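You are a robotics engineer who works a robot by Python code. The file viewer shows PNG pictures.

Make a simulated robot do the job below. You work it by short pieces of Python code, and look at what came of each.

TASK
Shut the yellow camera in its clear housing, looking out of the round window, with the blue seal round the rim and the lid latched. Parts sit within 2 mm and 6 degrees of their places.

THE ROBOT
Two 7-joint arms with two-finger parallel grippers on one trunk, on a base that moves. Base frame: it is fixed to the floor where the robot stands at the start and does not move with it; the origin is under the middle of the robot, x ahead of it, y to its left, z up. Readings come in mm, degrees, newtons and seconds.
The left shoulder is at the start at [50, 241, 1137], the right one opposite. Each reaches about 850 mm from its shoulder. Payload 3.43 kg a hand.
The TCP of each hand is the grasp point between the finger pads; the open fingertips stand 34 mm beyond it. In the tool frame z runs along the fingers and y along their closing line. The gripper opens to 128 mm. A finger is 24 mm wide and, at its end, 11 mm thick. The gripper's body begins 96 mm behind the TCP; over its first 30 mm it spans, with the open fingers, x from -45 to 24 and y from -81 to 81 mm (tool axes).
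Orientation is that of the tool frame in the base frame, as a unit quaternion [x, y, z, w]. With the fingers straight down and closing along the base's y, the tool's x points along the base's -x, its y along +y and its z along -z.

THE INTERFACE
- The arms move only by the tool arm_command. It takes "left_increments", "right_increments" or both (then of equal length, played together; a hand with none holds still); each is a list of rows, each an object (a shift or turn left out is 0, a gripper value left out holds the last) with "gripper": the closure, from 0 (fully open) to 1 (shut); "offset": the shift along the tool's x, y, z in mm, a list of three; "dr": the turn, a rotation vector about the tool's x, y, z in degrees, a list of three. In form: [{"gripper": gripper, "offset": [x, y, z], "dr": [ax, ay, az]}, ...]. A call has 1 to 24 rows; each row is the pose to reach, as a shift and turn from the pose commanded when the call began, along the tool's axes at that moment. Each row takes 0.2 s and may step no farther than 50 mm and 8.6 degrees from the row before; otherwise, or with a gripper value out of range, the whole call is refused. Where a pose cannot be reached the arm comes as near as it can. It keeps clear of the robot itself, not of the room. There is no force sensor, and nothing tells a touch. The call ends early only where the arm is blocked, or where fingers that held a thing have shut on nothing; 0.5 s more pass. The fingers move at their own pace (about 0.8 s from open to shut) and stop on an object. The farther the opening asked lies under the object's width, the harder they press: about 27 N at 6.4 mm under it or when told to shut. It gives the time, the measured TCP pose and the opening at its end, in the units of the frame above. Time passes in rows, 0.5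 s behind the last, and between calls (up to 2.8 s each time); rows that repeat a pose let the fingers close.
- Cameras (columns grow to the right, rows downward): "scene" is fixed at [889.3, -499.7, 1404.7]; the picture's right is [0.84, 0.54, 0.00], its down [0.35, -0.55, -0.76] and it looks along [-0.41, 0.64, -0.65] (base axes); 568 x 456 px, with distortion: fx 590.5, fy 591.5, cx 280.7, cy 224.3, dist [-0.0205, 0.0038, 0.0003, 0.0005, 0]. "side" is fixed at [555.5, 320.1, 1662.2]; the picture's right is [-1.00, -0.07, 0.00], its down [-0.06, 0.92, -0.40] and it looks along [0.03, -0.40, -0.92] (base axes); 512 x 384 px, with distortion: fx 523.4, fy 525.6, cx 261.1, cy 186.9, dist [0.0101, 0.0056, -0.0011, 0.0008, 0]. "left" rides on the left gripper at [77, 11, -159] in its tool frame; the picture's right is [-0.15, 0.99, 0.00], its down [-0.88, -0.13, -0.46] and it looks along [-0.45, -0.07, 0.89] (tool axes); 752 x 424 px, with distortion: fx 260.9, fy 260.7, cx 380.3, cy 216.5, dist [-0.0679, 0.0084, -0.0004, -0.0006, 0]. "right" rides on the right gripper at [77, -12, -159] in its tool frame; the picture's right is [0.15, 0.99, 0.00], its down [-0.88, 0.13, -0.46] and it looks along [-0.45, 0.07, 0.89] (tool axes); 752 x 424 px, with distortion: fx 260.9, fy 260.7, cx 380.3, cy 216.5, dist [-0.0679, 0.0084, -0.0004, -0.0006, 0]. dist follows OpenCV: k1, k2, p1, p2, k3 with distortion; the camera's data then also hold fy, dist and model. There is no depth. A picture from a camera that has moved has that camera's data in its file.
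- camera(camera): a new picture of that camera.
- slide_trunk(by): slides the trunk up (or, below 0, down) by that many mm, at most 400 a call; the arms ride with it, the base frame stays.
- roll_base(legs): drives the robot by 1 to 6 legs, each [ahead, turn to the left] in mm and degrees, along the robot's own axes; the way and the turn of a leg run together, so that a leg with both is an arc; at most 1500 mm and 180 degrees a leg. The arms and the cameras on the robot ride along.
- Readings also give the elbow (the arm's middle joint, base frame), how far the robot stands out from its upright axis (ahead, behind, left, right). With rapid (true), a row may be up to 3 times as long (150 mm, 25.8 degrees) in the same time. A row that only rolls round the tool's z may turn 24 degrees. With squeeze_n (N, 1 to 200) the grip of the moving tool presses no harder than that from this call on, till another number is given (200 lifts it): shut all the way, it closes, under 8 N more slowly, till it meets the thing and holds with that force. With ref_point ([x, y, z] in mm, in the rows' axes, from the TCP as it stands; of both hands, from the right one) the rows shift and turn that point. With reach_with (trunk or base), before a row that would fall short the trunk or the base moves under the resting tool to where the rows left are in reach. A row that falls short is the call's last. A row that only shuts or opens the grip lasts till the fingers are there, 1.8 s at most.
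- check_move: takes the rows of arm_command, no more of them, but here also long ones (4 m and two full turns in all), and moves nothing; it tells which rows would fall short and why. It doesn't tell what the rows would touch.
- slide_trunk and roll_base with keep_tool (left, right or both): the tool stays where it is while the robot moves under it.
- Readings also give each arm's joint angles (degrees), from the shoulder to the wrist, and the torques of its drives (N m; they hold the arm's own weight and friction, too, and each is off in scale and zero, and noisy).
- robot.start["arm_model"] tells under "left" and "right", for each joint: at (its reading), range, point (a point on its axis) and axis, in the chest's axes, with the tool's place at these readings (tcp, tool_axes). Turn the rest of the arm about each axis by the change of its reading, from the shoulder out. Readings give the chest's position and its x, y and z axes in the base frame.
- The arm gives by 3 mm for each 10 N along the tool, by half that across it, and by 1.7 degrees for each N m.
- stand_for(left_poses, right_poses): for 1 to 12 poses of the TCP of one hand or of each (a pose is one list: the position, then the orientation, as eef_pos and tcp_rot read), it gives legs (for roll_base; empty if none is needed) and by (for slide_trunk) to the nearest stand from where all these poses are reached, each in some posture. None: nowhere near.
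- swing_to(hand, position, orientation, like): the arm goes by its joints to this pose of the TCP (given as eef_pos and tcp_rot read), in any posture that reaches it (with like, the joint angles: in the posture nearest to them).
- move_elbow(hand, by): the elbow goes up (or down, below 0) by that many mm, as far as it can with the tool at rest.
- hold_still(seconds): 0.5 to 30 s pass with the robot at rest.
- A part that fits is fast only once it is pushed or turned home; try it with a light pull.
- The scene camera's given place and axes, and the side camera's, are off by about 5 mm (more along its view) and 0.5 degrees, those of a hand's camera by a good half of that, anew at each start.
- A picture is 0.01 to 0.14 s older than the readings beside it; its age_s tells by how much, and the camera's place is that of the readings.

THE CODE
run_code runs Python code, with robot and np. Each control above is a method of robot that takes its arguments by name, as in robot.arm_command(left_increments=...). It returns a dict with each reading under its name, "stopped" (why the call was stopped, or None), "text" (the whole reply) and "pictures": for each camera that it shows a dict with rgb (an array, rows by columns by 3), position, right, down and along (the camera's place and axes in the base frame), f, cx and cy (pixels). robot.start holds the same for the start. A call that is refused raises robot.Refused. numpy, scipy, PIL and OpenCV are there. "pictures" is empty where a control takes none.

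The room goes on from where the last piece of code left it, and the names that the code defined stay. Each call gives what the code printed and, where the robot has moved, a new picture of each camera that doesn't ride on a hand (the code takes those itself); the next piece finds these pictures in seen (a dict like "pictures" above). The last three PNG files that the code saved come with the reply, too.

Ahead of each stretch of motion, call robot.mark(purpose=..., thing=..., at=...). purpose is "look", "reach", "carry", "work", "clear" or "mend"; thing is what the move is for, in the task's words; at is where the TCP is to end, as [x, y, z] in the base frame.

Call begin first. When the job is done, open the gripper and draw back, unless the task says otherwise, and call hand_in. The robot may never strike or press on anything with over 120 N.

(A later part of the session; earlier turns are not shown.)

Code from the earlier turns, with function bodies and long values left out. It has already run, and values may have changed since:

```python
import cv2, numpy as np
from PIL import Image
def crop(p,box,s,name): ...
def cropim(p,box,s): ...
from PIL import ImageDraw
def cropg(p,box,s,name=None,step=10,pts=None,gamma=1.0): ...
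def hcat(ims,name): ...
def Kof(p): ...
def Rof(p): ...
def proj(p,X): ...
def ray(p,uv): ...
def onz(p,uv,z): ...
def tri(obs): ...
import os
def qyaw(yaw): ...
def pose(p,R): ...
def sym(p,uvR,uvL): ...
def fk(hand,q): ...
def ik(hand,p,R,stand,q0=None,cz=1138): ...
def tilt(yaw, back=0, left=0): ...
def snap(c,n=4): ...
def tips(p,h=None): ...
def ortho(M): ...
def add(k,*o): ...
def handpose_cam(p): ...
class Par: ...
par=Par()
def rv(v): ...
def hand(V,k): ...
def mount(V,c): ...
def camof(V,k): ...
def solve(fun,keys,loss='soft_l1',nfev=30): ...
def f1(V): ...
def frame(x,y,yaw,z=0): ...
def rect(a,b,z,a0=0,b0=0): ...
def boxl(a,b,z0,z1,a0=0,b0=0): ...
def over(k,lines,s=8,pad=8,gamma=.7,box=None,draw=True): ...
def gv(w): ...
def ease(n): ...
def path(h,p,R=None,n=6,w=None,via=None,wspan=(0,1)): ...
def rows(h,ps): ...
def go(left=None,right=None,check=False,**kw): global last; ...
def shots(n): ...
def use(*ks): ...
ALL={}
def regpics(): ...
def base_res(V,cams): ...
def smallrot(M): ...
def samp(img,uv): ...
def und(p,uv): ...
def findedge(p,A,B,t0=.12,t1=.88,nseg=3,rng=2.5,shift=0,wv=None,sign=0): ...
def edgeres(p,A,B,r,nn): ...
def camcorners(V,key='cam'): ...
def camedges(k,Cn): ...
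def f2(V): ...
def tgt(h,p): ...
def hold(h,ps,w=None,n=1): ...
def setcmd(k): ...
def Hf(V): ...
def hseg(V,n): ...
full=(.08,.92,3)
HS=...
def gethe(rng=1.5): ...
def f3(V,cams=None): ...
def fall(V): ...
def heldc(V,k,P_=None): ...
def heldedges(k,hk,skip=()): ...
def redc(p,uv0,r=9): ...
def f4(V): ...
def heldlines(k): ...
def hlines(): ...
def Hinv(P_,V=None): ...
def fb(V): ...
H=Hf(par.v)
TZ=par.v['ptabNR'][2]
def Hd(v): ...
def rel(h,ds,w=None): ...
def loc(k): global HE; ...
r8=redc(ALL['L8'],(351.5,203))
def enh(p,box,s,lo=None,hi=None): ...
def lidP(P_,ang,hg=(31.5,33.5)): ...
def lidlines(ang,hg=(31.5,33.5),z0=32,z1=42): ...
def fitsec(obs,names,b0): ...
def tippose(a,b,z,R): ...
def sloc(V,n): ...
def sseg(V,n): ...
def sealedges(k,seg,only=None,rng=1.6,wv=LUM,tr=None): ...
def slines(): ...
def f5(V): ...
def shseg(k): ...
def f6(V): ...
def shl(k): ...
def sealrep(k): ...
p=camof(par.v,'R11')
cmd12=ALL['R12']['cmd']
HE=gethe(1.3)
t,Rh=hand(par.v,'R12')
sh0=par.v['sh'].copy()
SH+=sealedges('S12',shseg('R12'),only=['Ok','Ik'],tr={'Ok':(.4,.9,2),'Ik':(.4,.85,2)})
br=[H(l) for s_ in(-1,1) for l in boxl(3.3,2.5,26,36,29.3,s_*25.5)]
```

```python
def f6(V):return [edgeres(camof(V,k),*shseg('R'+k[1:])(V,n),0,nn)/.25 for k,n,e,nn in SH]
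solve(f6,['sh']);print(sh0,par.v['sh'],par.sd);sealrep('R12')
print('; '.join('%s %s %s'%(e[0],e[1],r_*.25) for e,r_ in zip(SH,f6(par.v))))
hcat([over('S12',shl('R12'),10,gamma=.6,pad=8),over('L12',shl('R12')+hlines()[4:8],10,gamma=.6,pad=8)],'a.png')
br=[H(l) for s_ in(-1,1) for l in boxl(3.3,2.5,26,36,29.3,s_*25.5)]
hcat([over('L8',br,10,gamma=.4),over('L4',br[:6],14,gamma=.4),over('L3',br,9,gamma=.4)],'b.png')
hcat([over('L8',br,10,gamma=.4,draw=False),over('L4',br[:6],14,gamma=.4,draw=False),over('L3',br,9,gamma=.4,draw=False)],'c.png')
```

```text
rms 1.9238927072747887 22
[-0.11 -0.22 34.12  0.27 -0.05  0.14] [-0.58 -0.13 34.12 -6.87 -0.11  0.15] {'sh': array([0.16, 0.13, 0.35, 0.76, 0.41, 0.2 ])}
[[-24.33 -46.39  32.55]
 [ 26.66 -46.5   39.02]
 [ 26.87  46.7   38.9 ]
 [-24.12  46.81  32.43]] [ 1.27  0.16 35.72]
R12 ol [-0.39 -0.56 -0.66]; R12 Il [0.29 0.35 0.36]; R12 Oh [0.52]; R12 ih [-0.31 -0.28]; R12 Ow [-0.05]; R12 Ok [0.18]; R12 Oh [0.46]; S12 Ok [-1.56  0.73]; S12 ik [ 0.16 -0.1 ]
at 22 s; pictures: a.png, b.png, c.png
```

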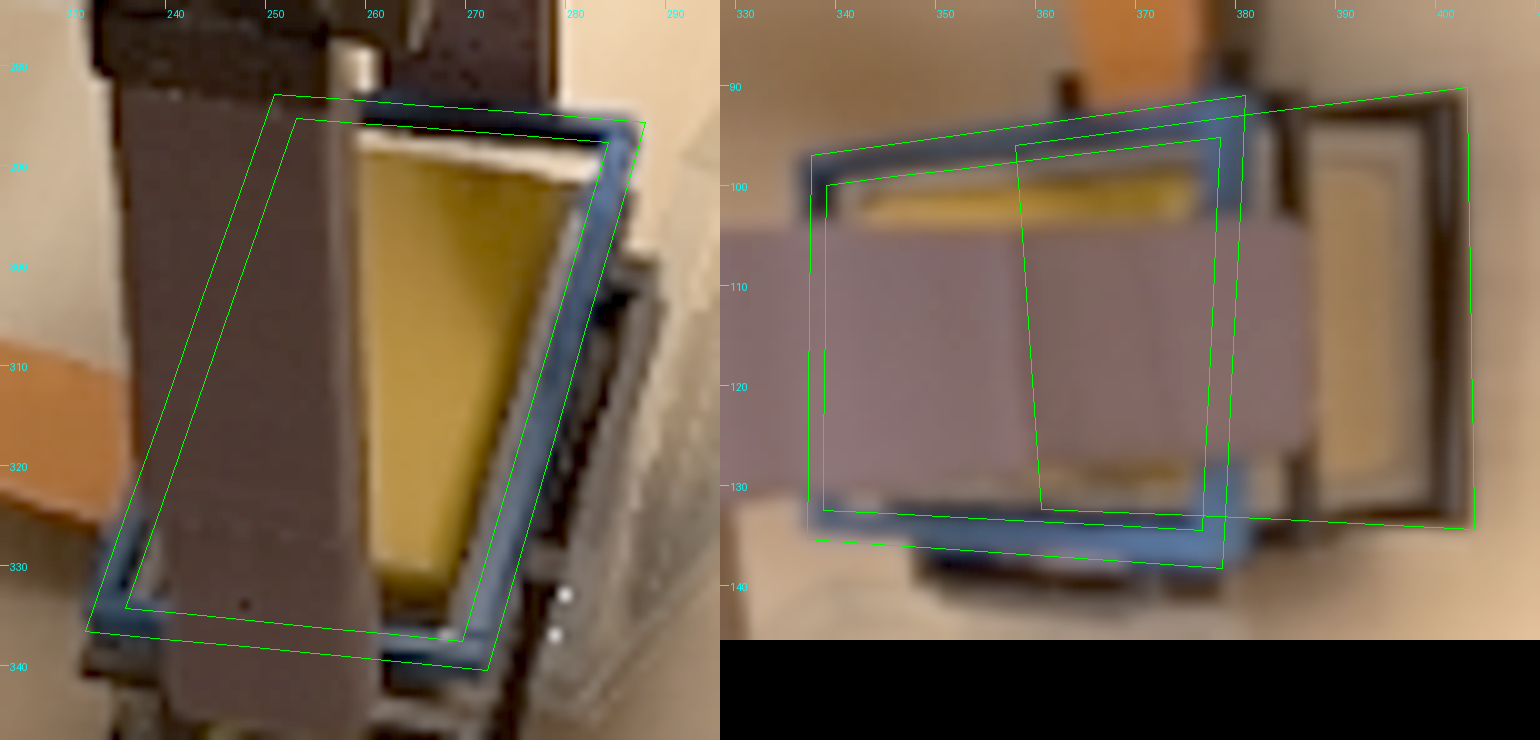

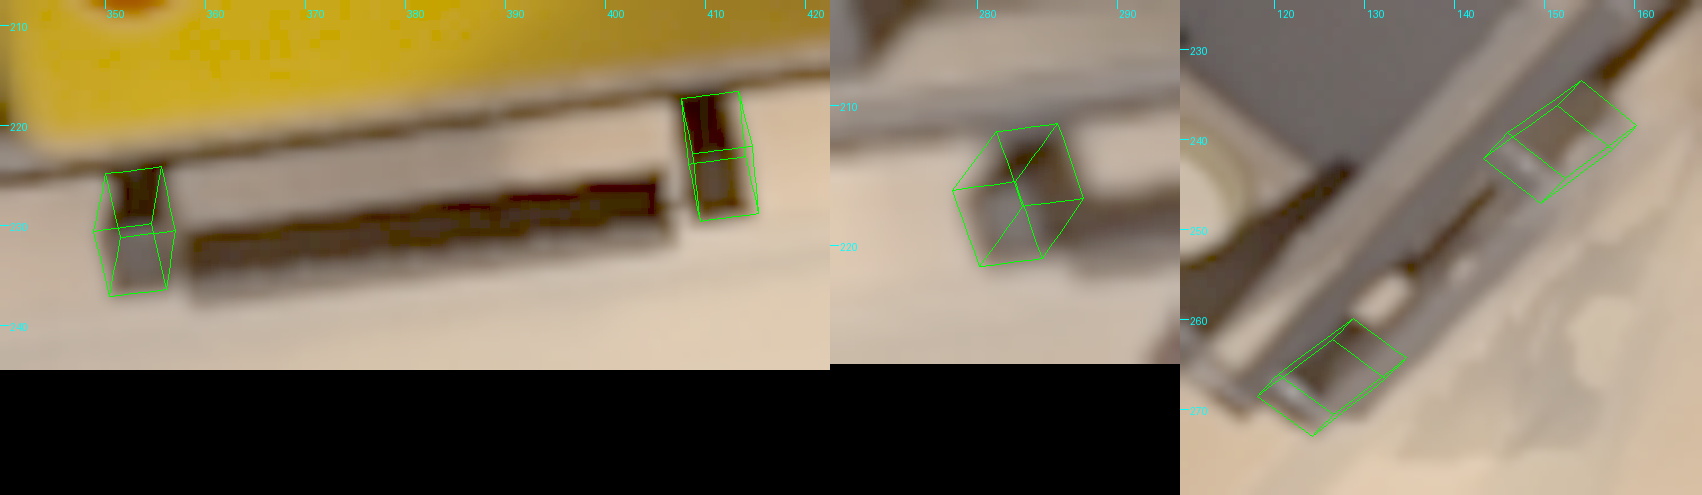

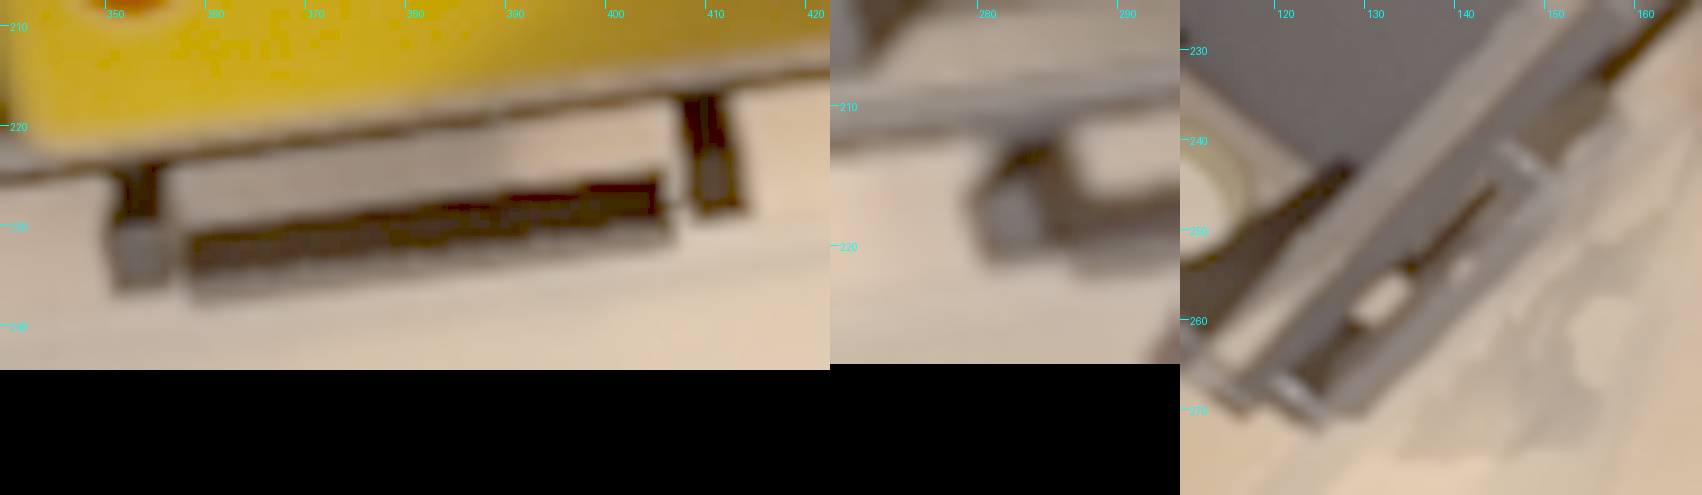

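```python
robot.mark(purpose='mend',thing='blue seal',at=[599.2,-90.2,846])
go(None,rel('right',[[-.3,0,2.6],[-1.5,0,2.6],[-1.5,0,0.3],[-1.5,0,-2.0]]))
shots(13);use('R13','S13','L13');setcmd('R13')
par.add('cy',np.zeros(6),[5,5,5,1,1,1]);c_=ALL['R13']['cmd'];ALL['R13']['cmd']=(c_[0],c_[1],'cy')
HS['R13']=[('bl',.03,.28,2),('bl',.76,.97,2),('bk',.015,.08,1),('bw',.015,.08,1),('Iw',.75,.95,1),('Iw',.05,.22,1),('Ok',.2,.9,3),('Oh',.1,.9,3)]
loc('R13');sealrep('R13')
print('red',Hinv(onz(camof(par.v,'R13'),redc(ALL['R13'],(357,194)),TZ+39.2)))
over('R13',hlines(),10,pad=12,draw=False,gamma=.6).save('a.png')
hcat([over('S13',shl('R13'),10,gamma=.6,pad=14,draw=False),over('L13',shl('R13'),10,gamma=.6,pad=16,draw=False)],'c.png')
```

```text
stopped: None t 23.4 chest [207.8, 12.2, 1136.2]
right aim [597.82 -89.82 844.86] read [598.8, -90.4, 847.8] rot err [-0.05 -0.36 -0.03] w 92.5 
  q [83.9, 40.7, -93.6, 118.2, -98.0, 85.5, -116.6] tau [8.62, -0.13, 4.59, 0.48, 0.01, -0.26, 0.04]
left by cam [604.46  82.72 917.58] [ 0.13 -0.12  0.02]
right by cam [599.29 -89.23 845.98] [-0.17 -0.25  0.16]
rms 0.9143485816652973 513
rms 0.9165301348555663 516
R13 tcp in housing [-1.17  0.99 67.58] [-0.06 -0.16  0.16] true-cmd [1.11 0.42 3.06]
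bl [-0.   -0.02]; bl [-0.24 -0.21]; bk [0.54]; bw [-0.17]; Iw [0.19]; Iw [0.14]; Ok [-0.31 -0.18 -0.15]; Oh [0.52 0.25 0.11]
[[-26.   -45.82  30.33]
 [ 25.01 -45.81  36.6 ]
 [ 24.99  47.39  36.6 ]
 [-26.03  47.38  30.33]] [-0.51  0.79 33.47]
red [  0.23 -19.73  39.2 ]
at 23 s; pictures: scene, side, h.png, a.png, c.png
```

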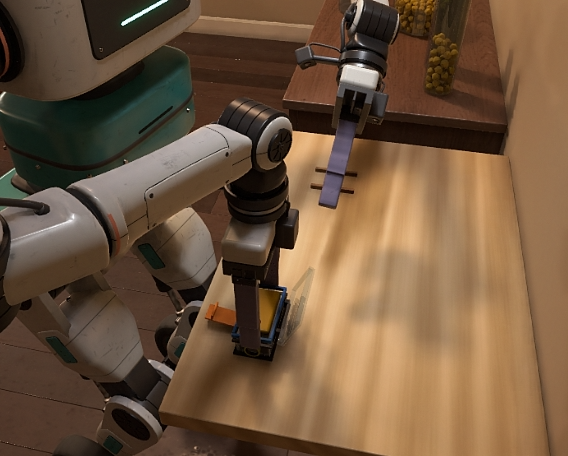

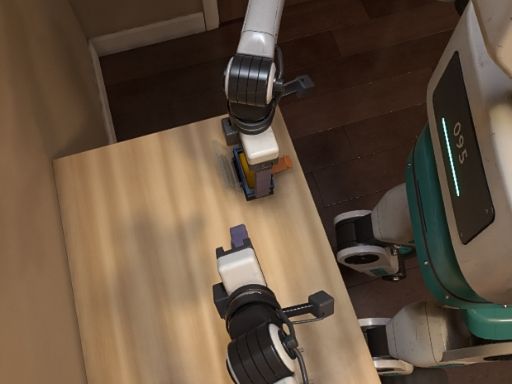

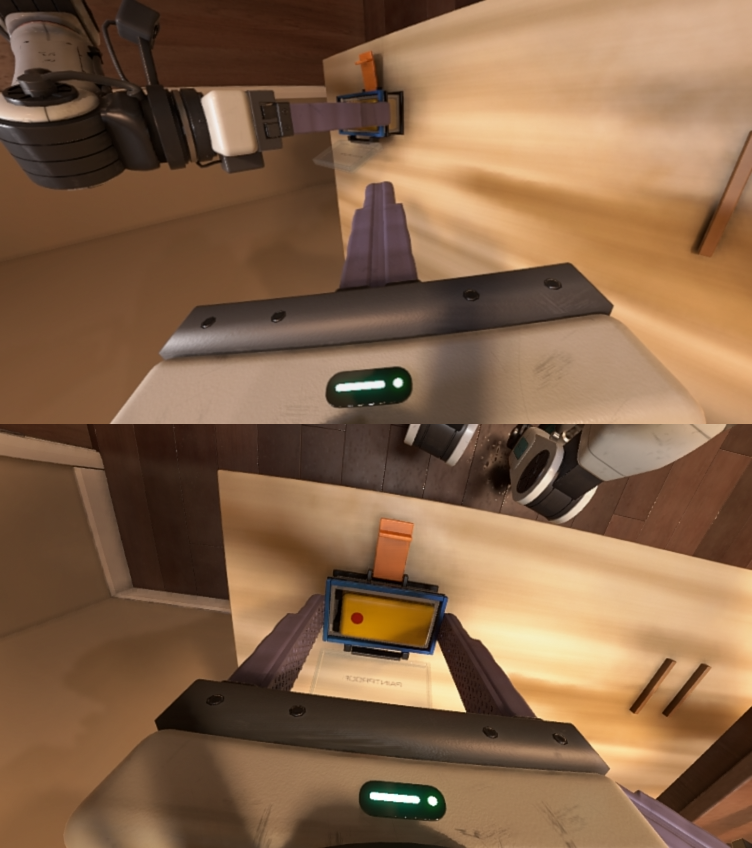

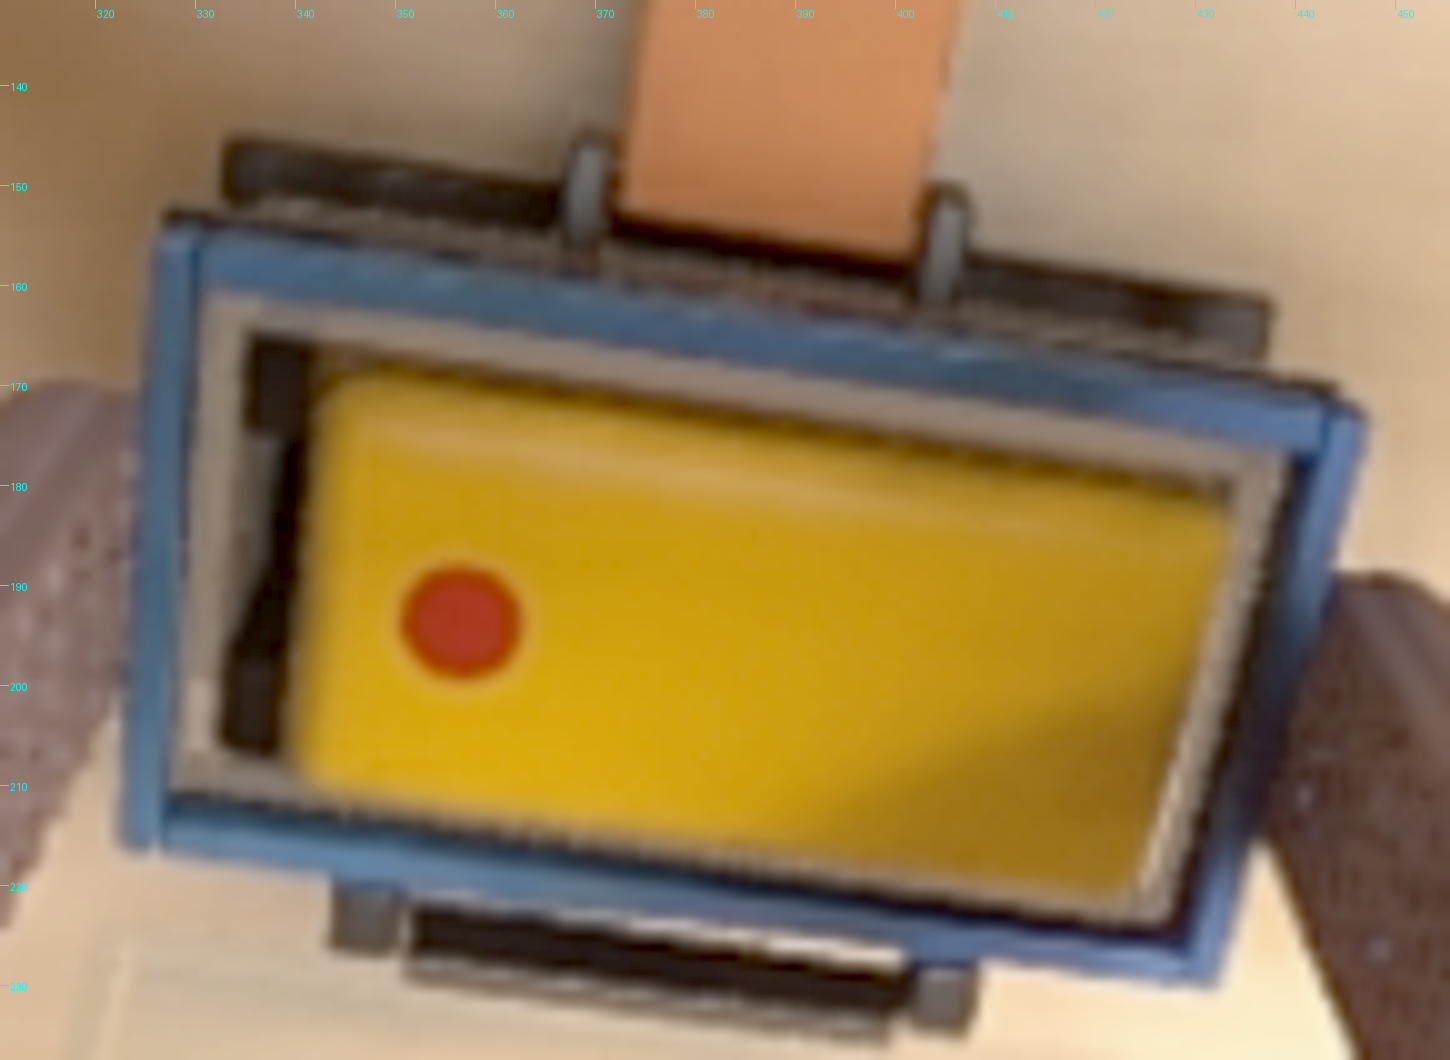

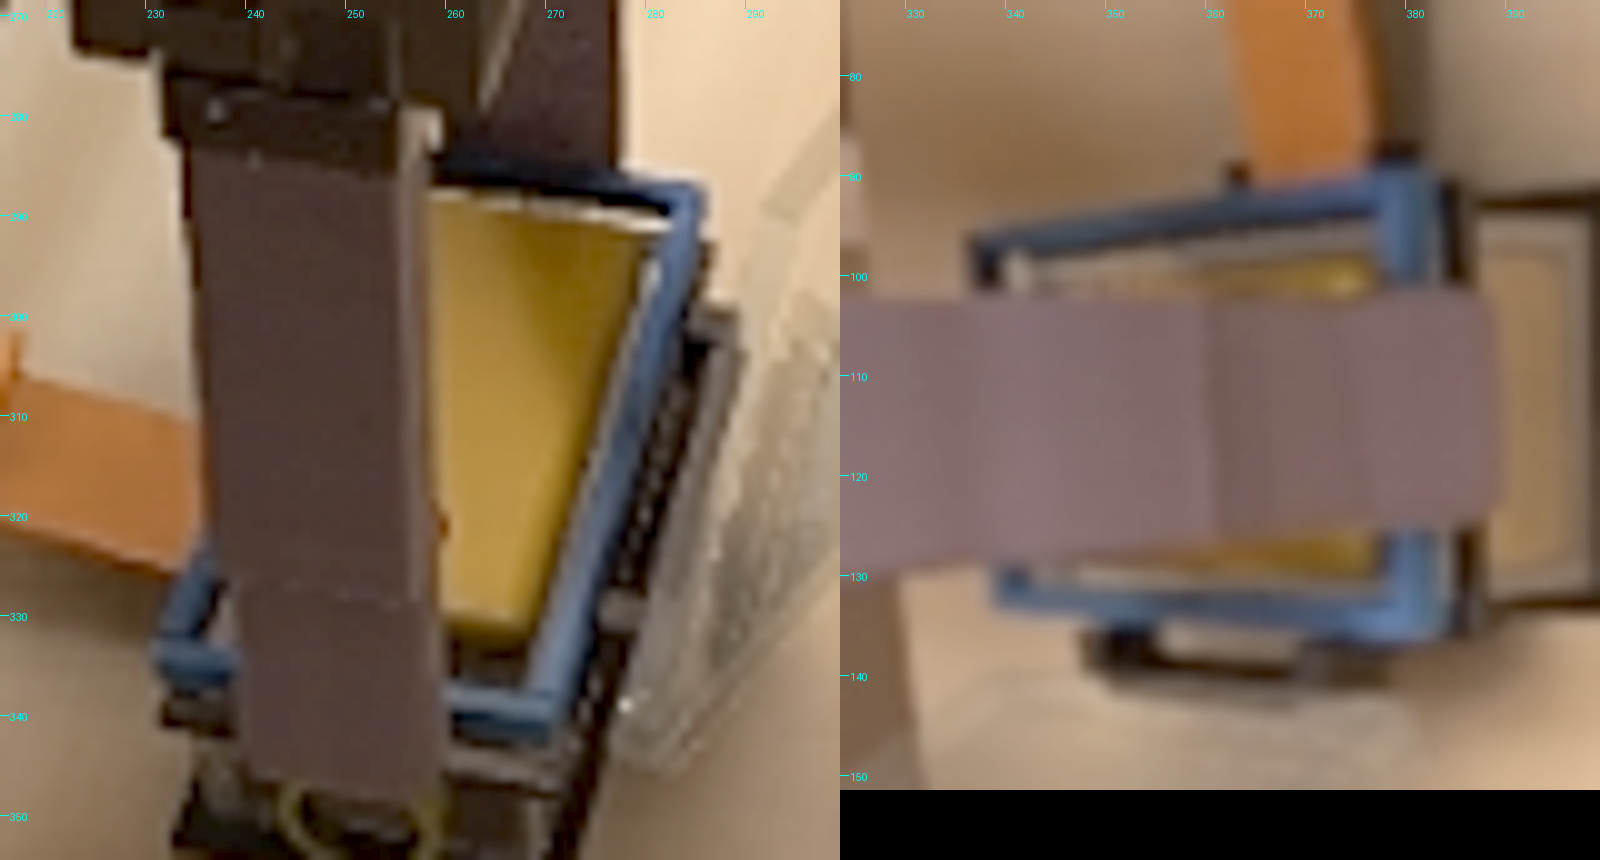

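```python
def rectify(k,z,s=12,A=34,B=54,gamma=.6):
    p=camof(par.v,k);bb,aa=np.meshgrid(np.arange(-B,B,1/s),np.arange(-A,A,1/s))
    uv=proj(p,H(np.c_[aa.ravel(),bb.ravel(),np.full(aa.size,z)])).reshape(aa.shape+(2,)).astype(np.float32)
    im=cv2.remap(p['rgb'],uv[...,0],uv[...,1],cv2.INTER_CUBIC);return im
def showrect(k,z,name,s=14):
    im=Image.fromarray((255*(rectify(k,z,s)/255.)**.55).astype(np.uint8));d=ImageDraw.Draw(im)
    for a_,b_ in[(21.6,42.6),(25.75,46.7)]:
        for i in(-1,1):
            for t in(-.8,0,.8):
                d.line([((54+i*b_)*s,(34+t*a_-1)*s),((54+i*b_)*s,(34+t*a_+1)*s)],fill=(0,255,0));d.line([((54+t*b_-1)*s,(34+i*a_)*s),((54+t*b_+1)*s,(34+i*a_)*s)],fill=(0,255,0))
    im.save(name)
showrect('R13',32.2,'a.png');showrect('R11',32.2,'b.png');showrect('R13',36,'c.png')
```

```text
at 23 s; pictures: a.png, b.png, c.png
```

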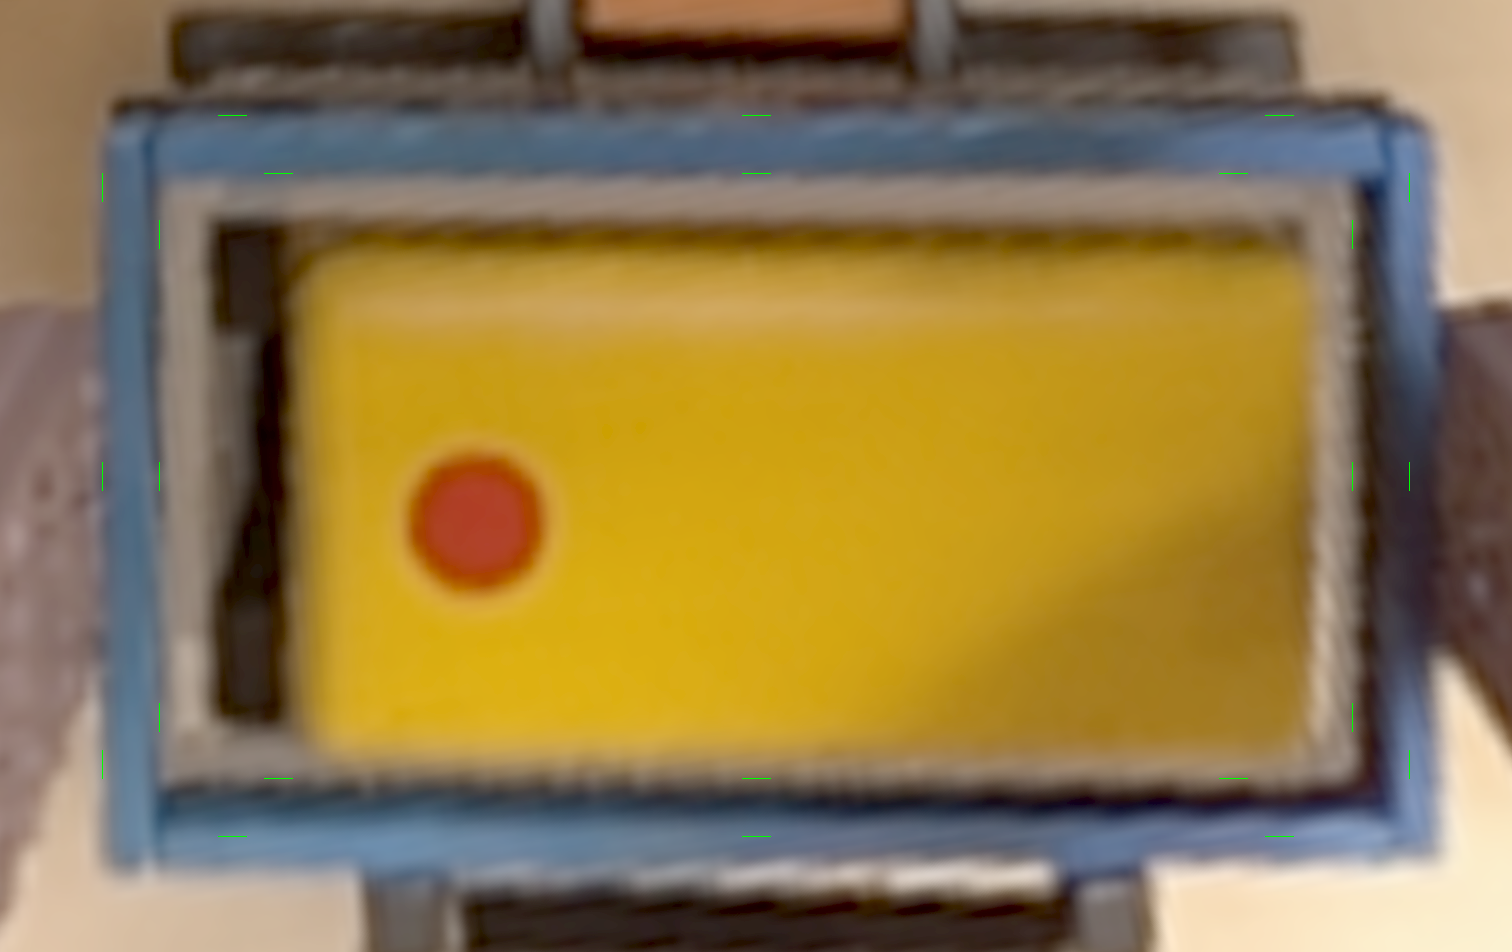

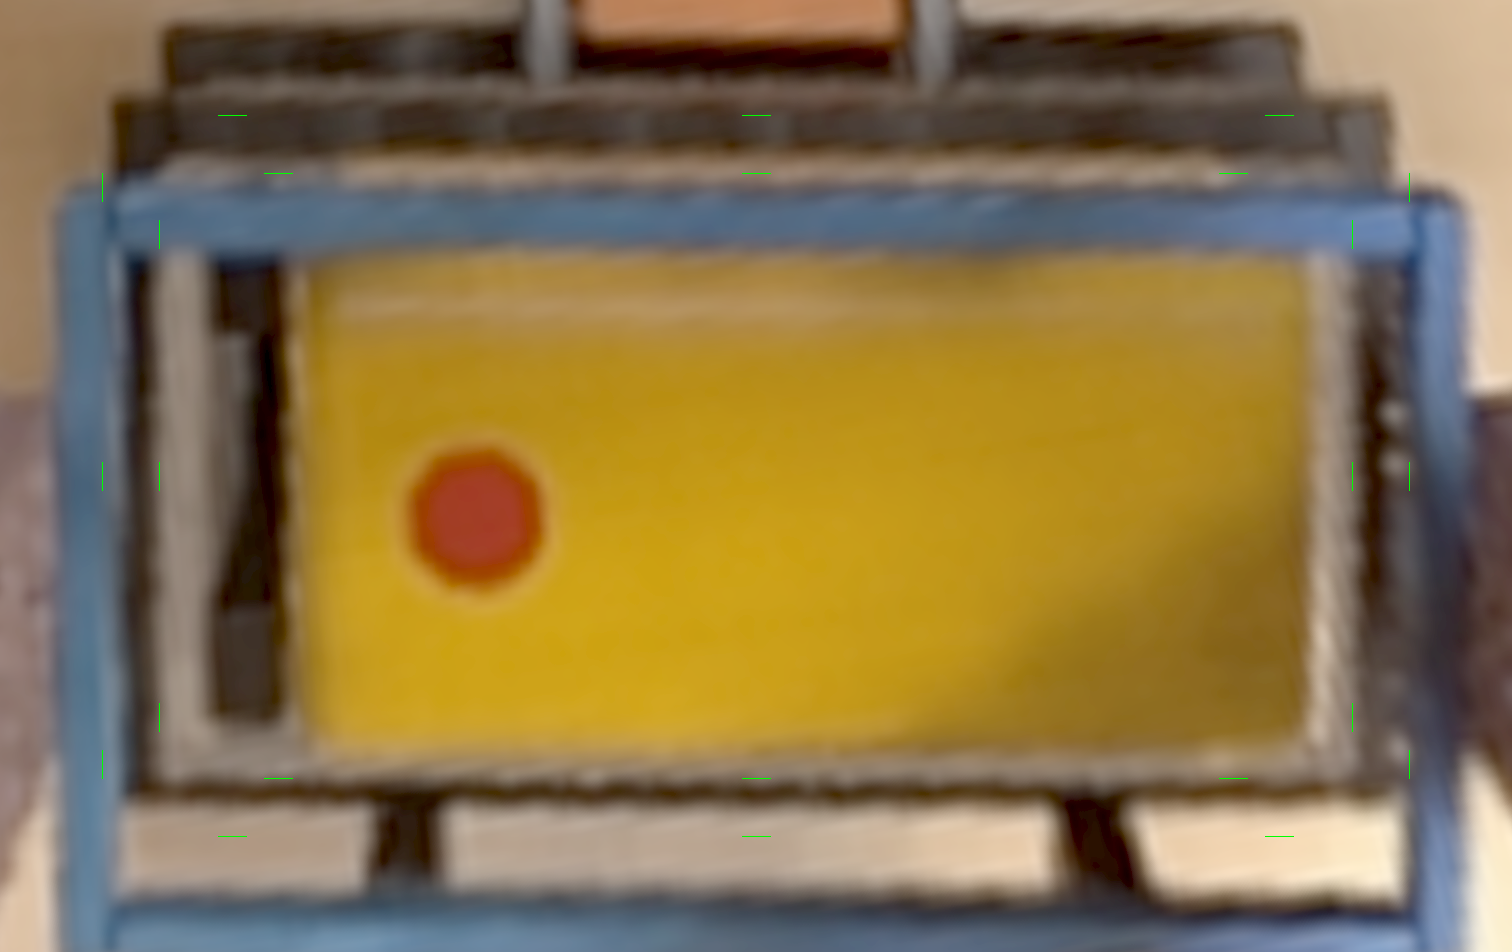

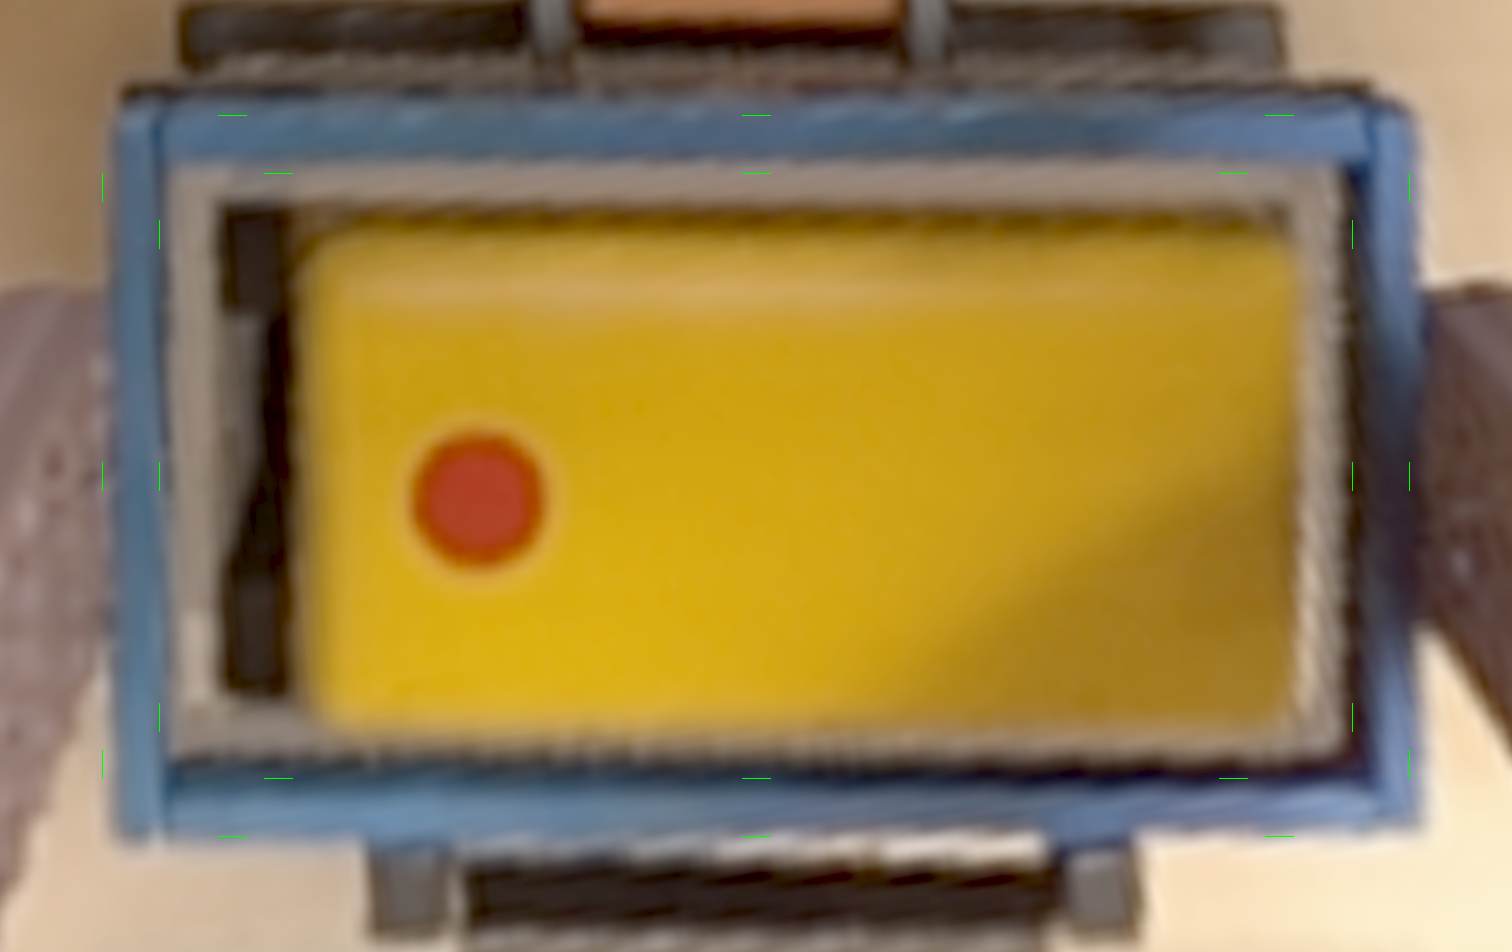

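```python
go(None,rel('right',[[0,-.5,1.2],[0,-.9,1.2],[0,-.85,-1.0]]))
def look(n,hs=None):
    shots(n);k='R%d'%n;use(k,'S%d'%n,'L%d'%n);setcmd(k)
    par.add('c%d'%n,np.zeros(6),[5,5,5,1,1,1]);c_=ALL[k]['cmd'];ALL[k]['cmd']=(c_[0],c_[1],'c%d'%n)
    HS[k]=hs or HS['R13'];loc(k);os.remove('h.png')
look(14)
showrect('R14',33.5,'a.png')
hcat([over('S14',shl('R13'),10,gamma=.6,pad=14,draw=False),over('L14',shl('R13'),10,gamma=.6,pad=16,draw=False)],'c.png')
```

```text
stopped: None t 24.6 chest [208.0, 12.1, 1136.2]
right aim [598.12 -90.62 843.86] read [598.8, -91.1, 844.8] rot err [ 0.42 -0.39 -0.03] w 92.5 
  q [83.6, 41.3, -93.7, 118.5, -98.4, 85.0, -116.7] tau [9.52, -0.98, 5.13, 0.51, -0.18, -0.03, 0.01]
left by cam [604.54  82.62 917.66] [ 0.13 -0.11  0.02]
right by cam [597.87 -89.93 844.98] [ 0.37 -0.37  0.09]
rms 0.9591657378584245 544
rms 0.9685419751585366 548
R14 tcp in housing [-1.8   0.23 66.06] [ 0.19 -0.21  0.13] true-cmd [0.48 0.28 2.53]
bl [-0.13 -0.25]; bl [-0.32 -0.27]; bk [0.67]; bw [-0.23]; Iw [0.12]; Iw [0.16]; Ok [-0.27 -0.19 -0.07]; Oh [0.67 0.55 0.44]
at 25 s; pictures: scene, side, a.png, c.png
```

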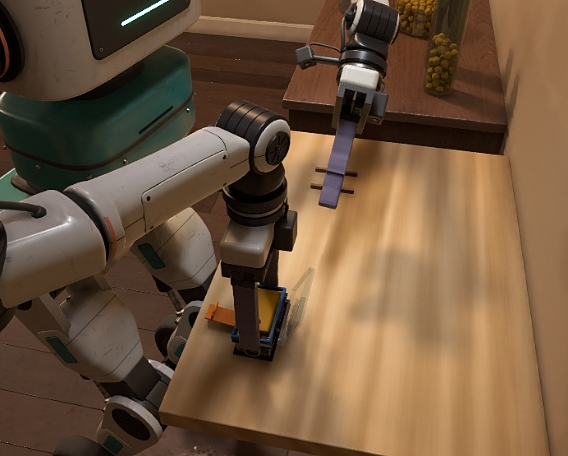

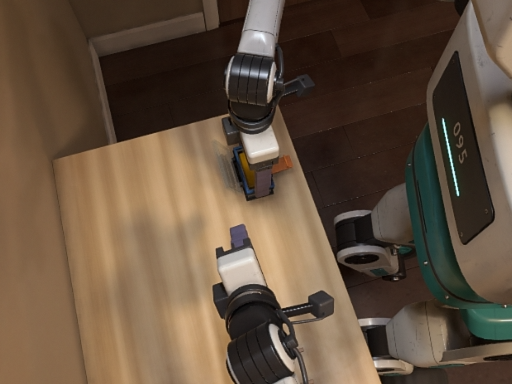

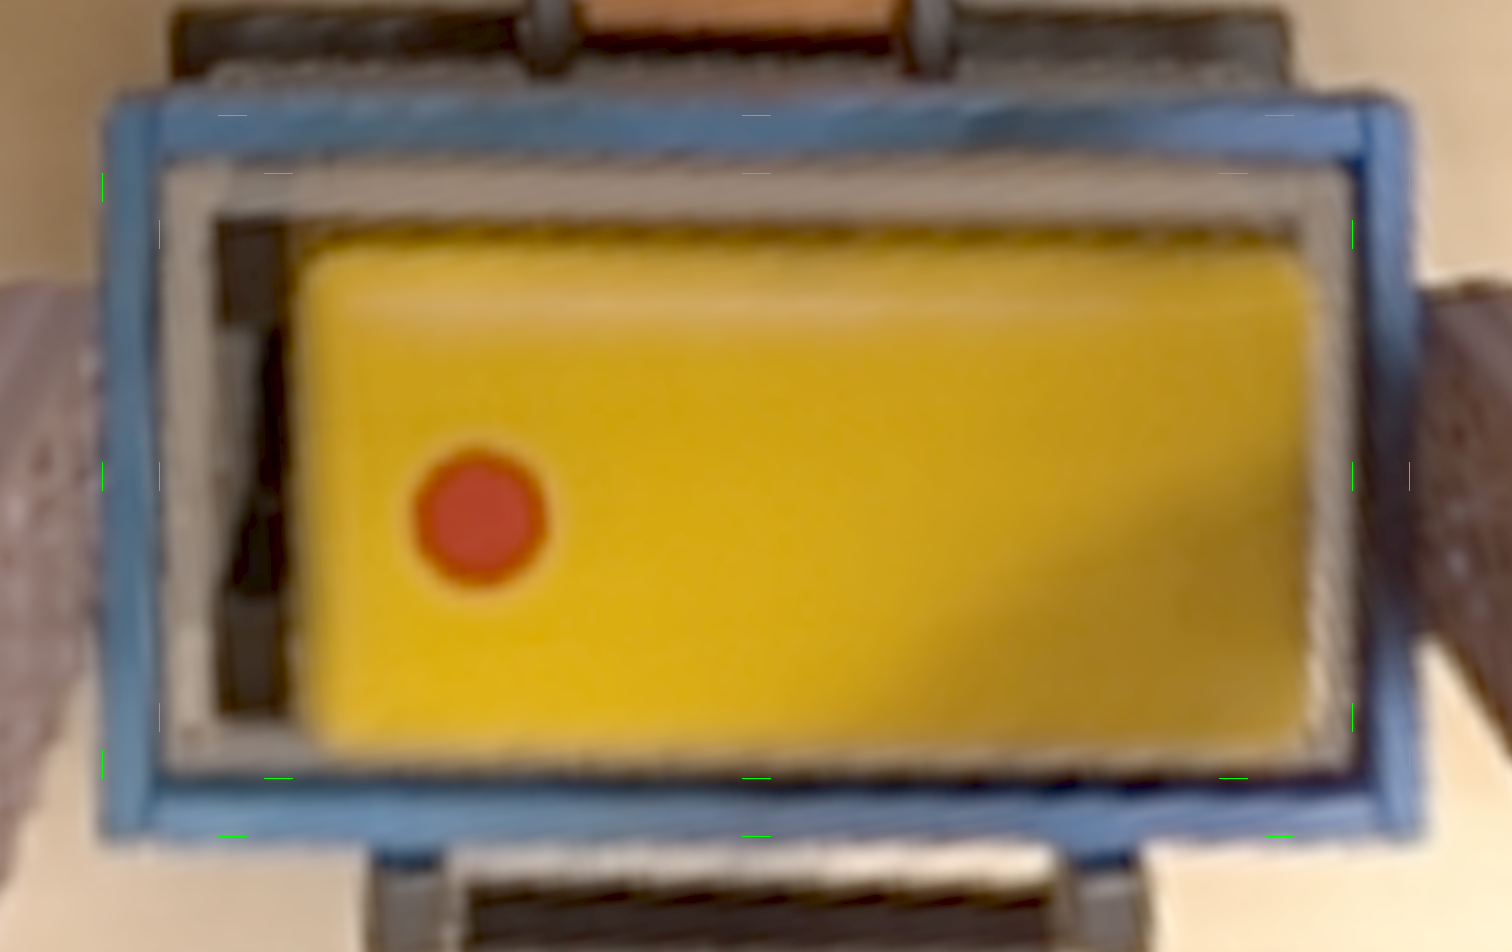

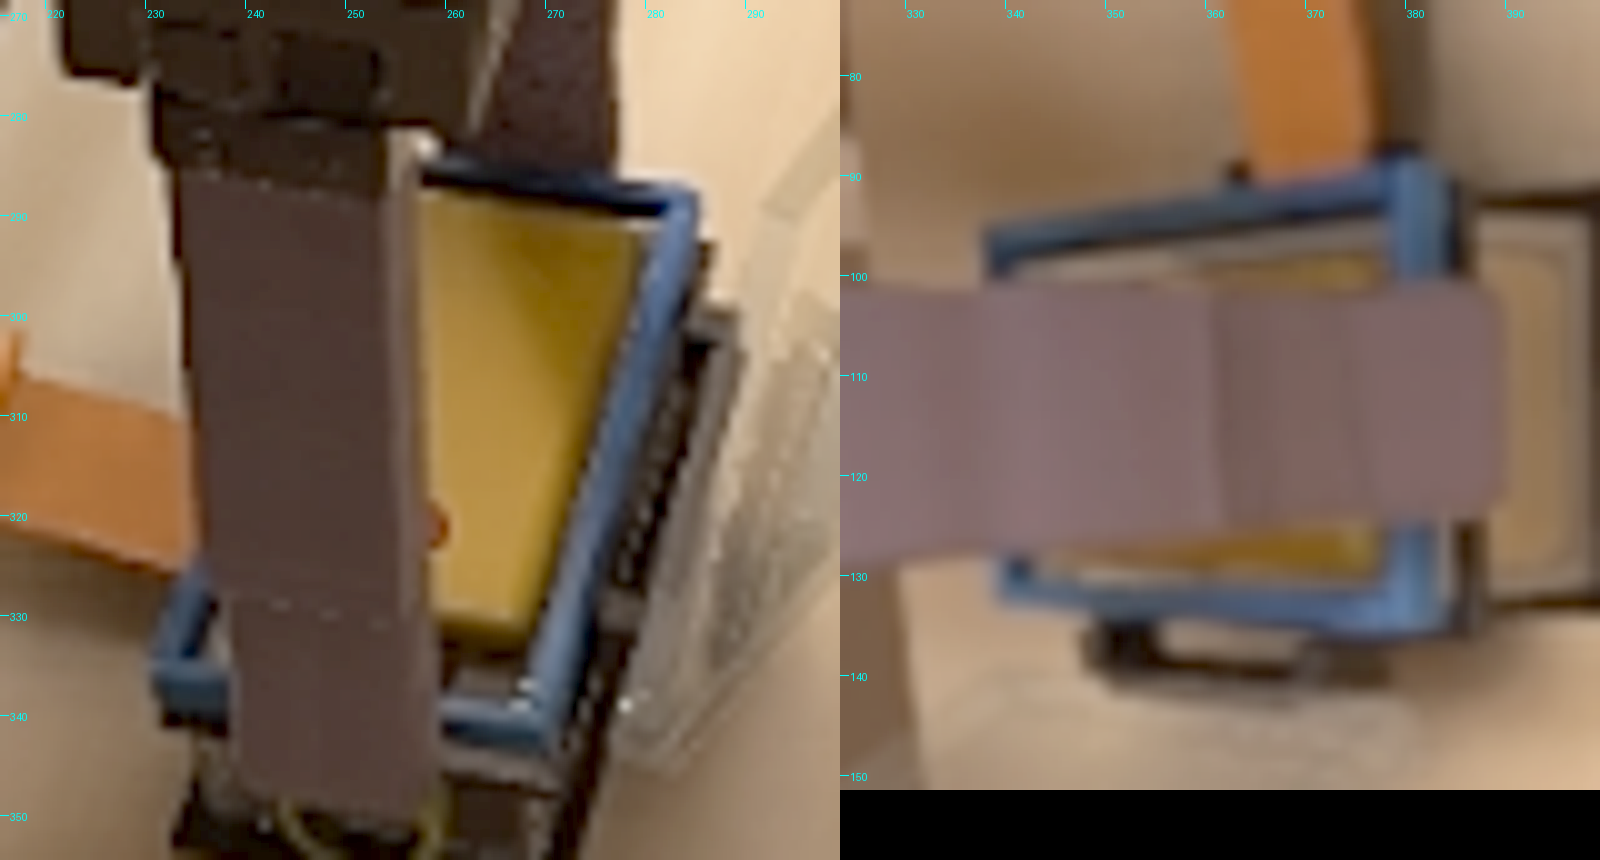

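```python
robot.mark(purpose='carry',thing='blue seal',at=[599.8,-90.2,842.5])
go(None,rel('right',[[.6,0,.6],[1.1,-.1,.4],[1.1,-.1,-1.5],[1.1,-.1,-3.0]]))
look(15,[('bl',.03,.28,2),('bl',.76,.97,2),('bk',.015,.08,1),('bw',.015,.08,1),('Iw',.75,.95,1),('Iw',.05,.22,1)])
showrect('R15',31.5,'a.png')
hcat([over('S15',shl('R13'),10,gamma=.6,pad=14,draw=False),over('L15',shl('R13'),10,gamma=.6,pad=16,draw=False)],'c.png')
```

```text
stopped: None t 25.7 chest [207.4, 12.2, 1136.1]
right aim [599.18 -90.33 840.86] read [598.4, -89.3, 844.2] rot err [ 0.15 -0.21  0.08] w 92.9 
  q [83.4, 41.0, -93.8, 118.0, -98.3, 85.1, -117.1] tau [8.85, -0.23, 4.65, -0.55, -0.56, -0.19, -0.07]
left by cam [605.02  83.72 916.54] [ 0.11 -0.08 -0.07]
right by cam [599.05 -89.4  844.77] [ 0.22 -0.19  0.11]
rms 0.9799984781277312 571
rms 0.9804071074702457 574
R15 tcp in housing [-1.06 -0.23 62.65] [ 0.08 -0.11  0.16] true-cmd [ 0.27 -0.18  2.12]
bl [0.18 0.09]; bl [-0.1  -0.08]; bk [-0.07]; bw [-0.08]; Iw [0.14]; Iw [0.21]
at 26 s; pictures: scene, side, a.png, c.png
```

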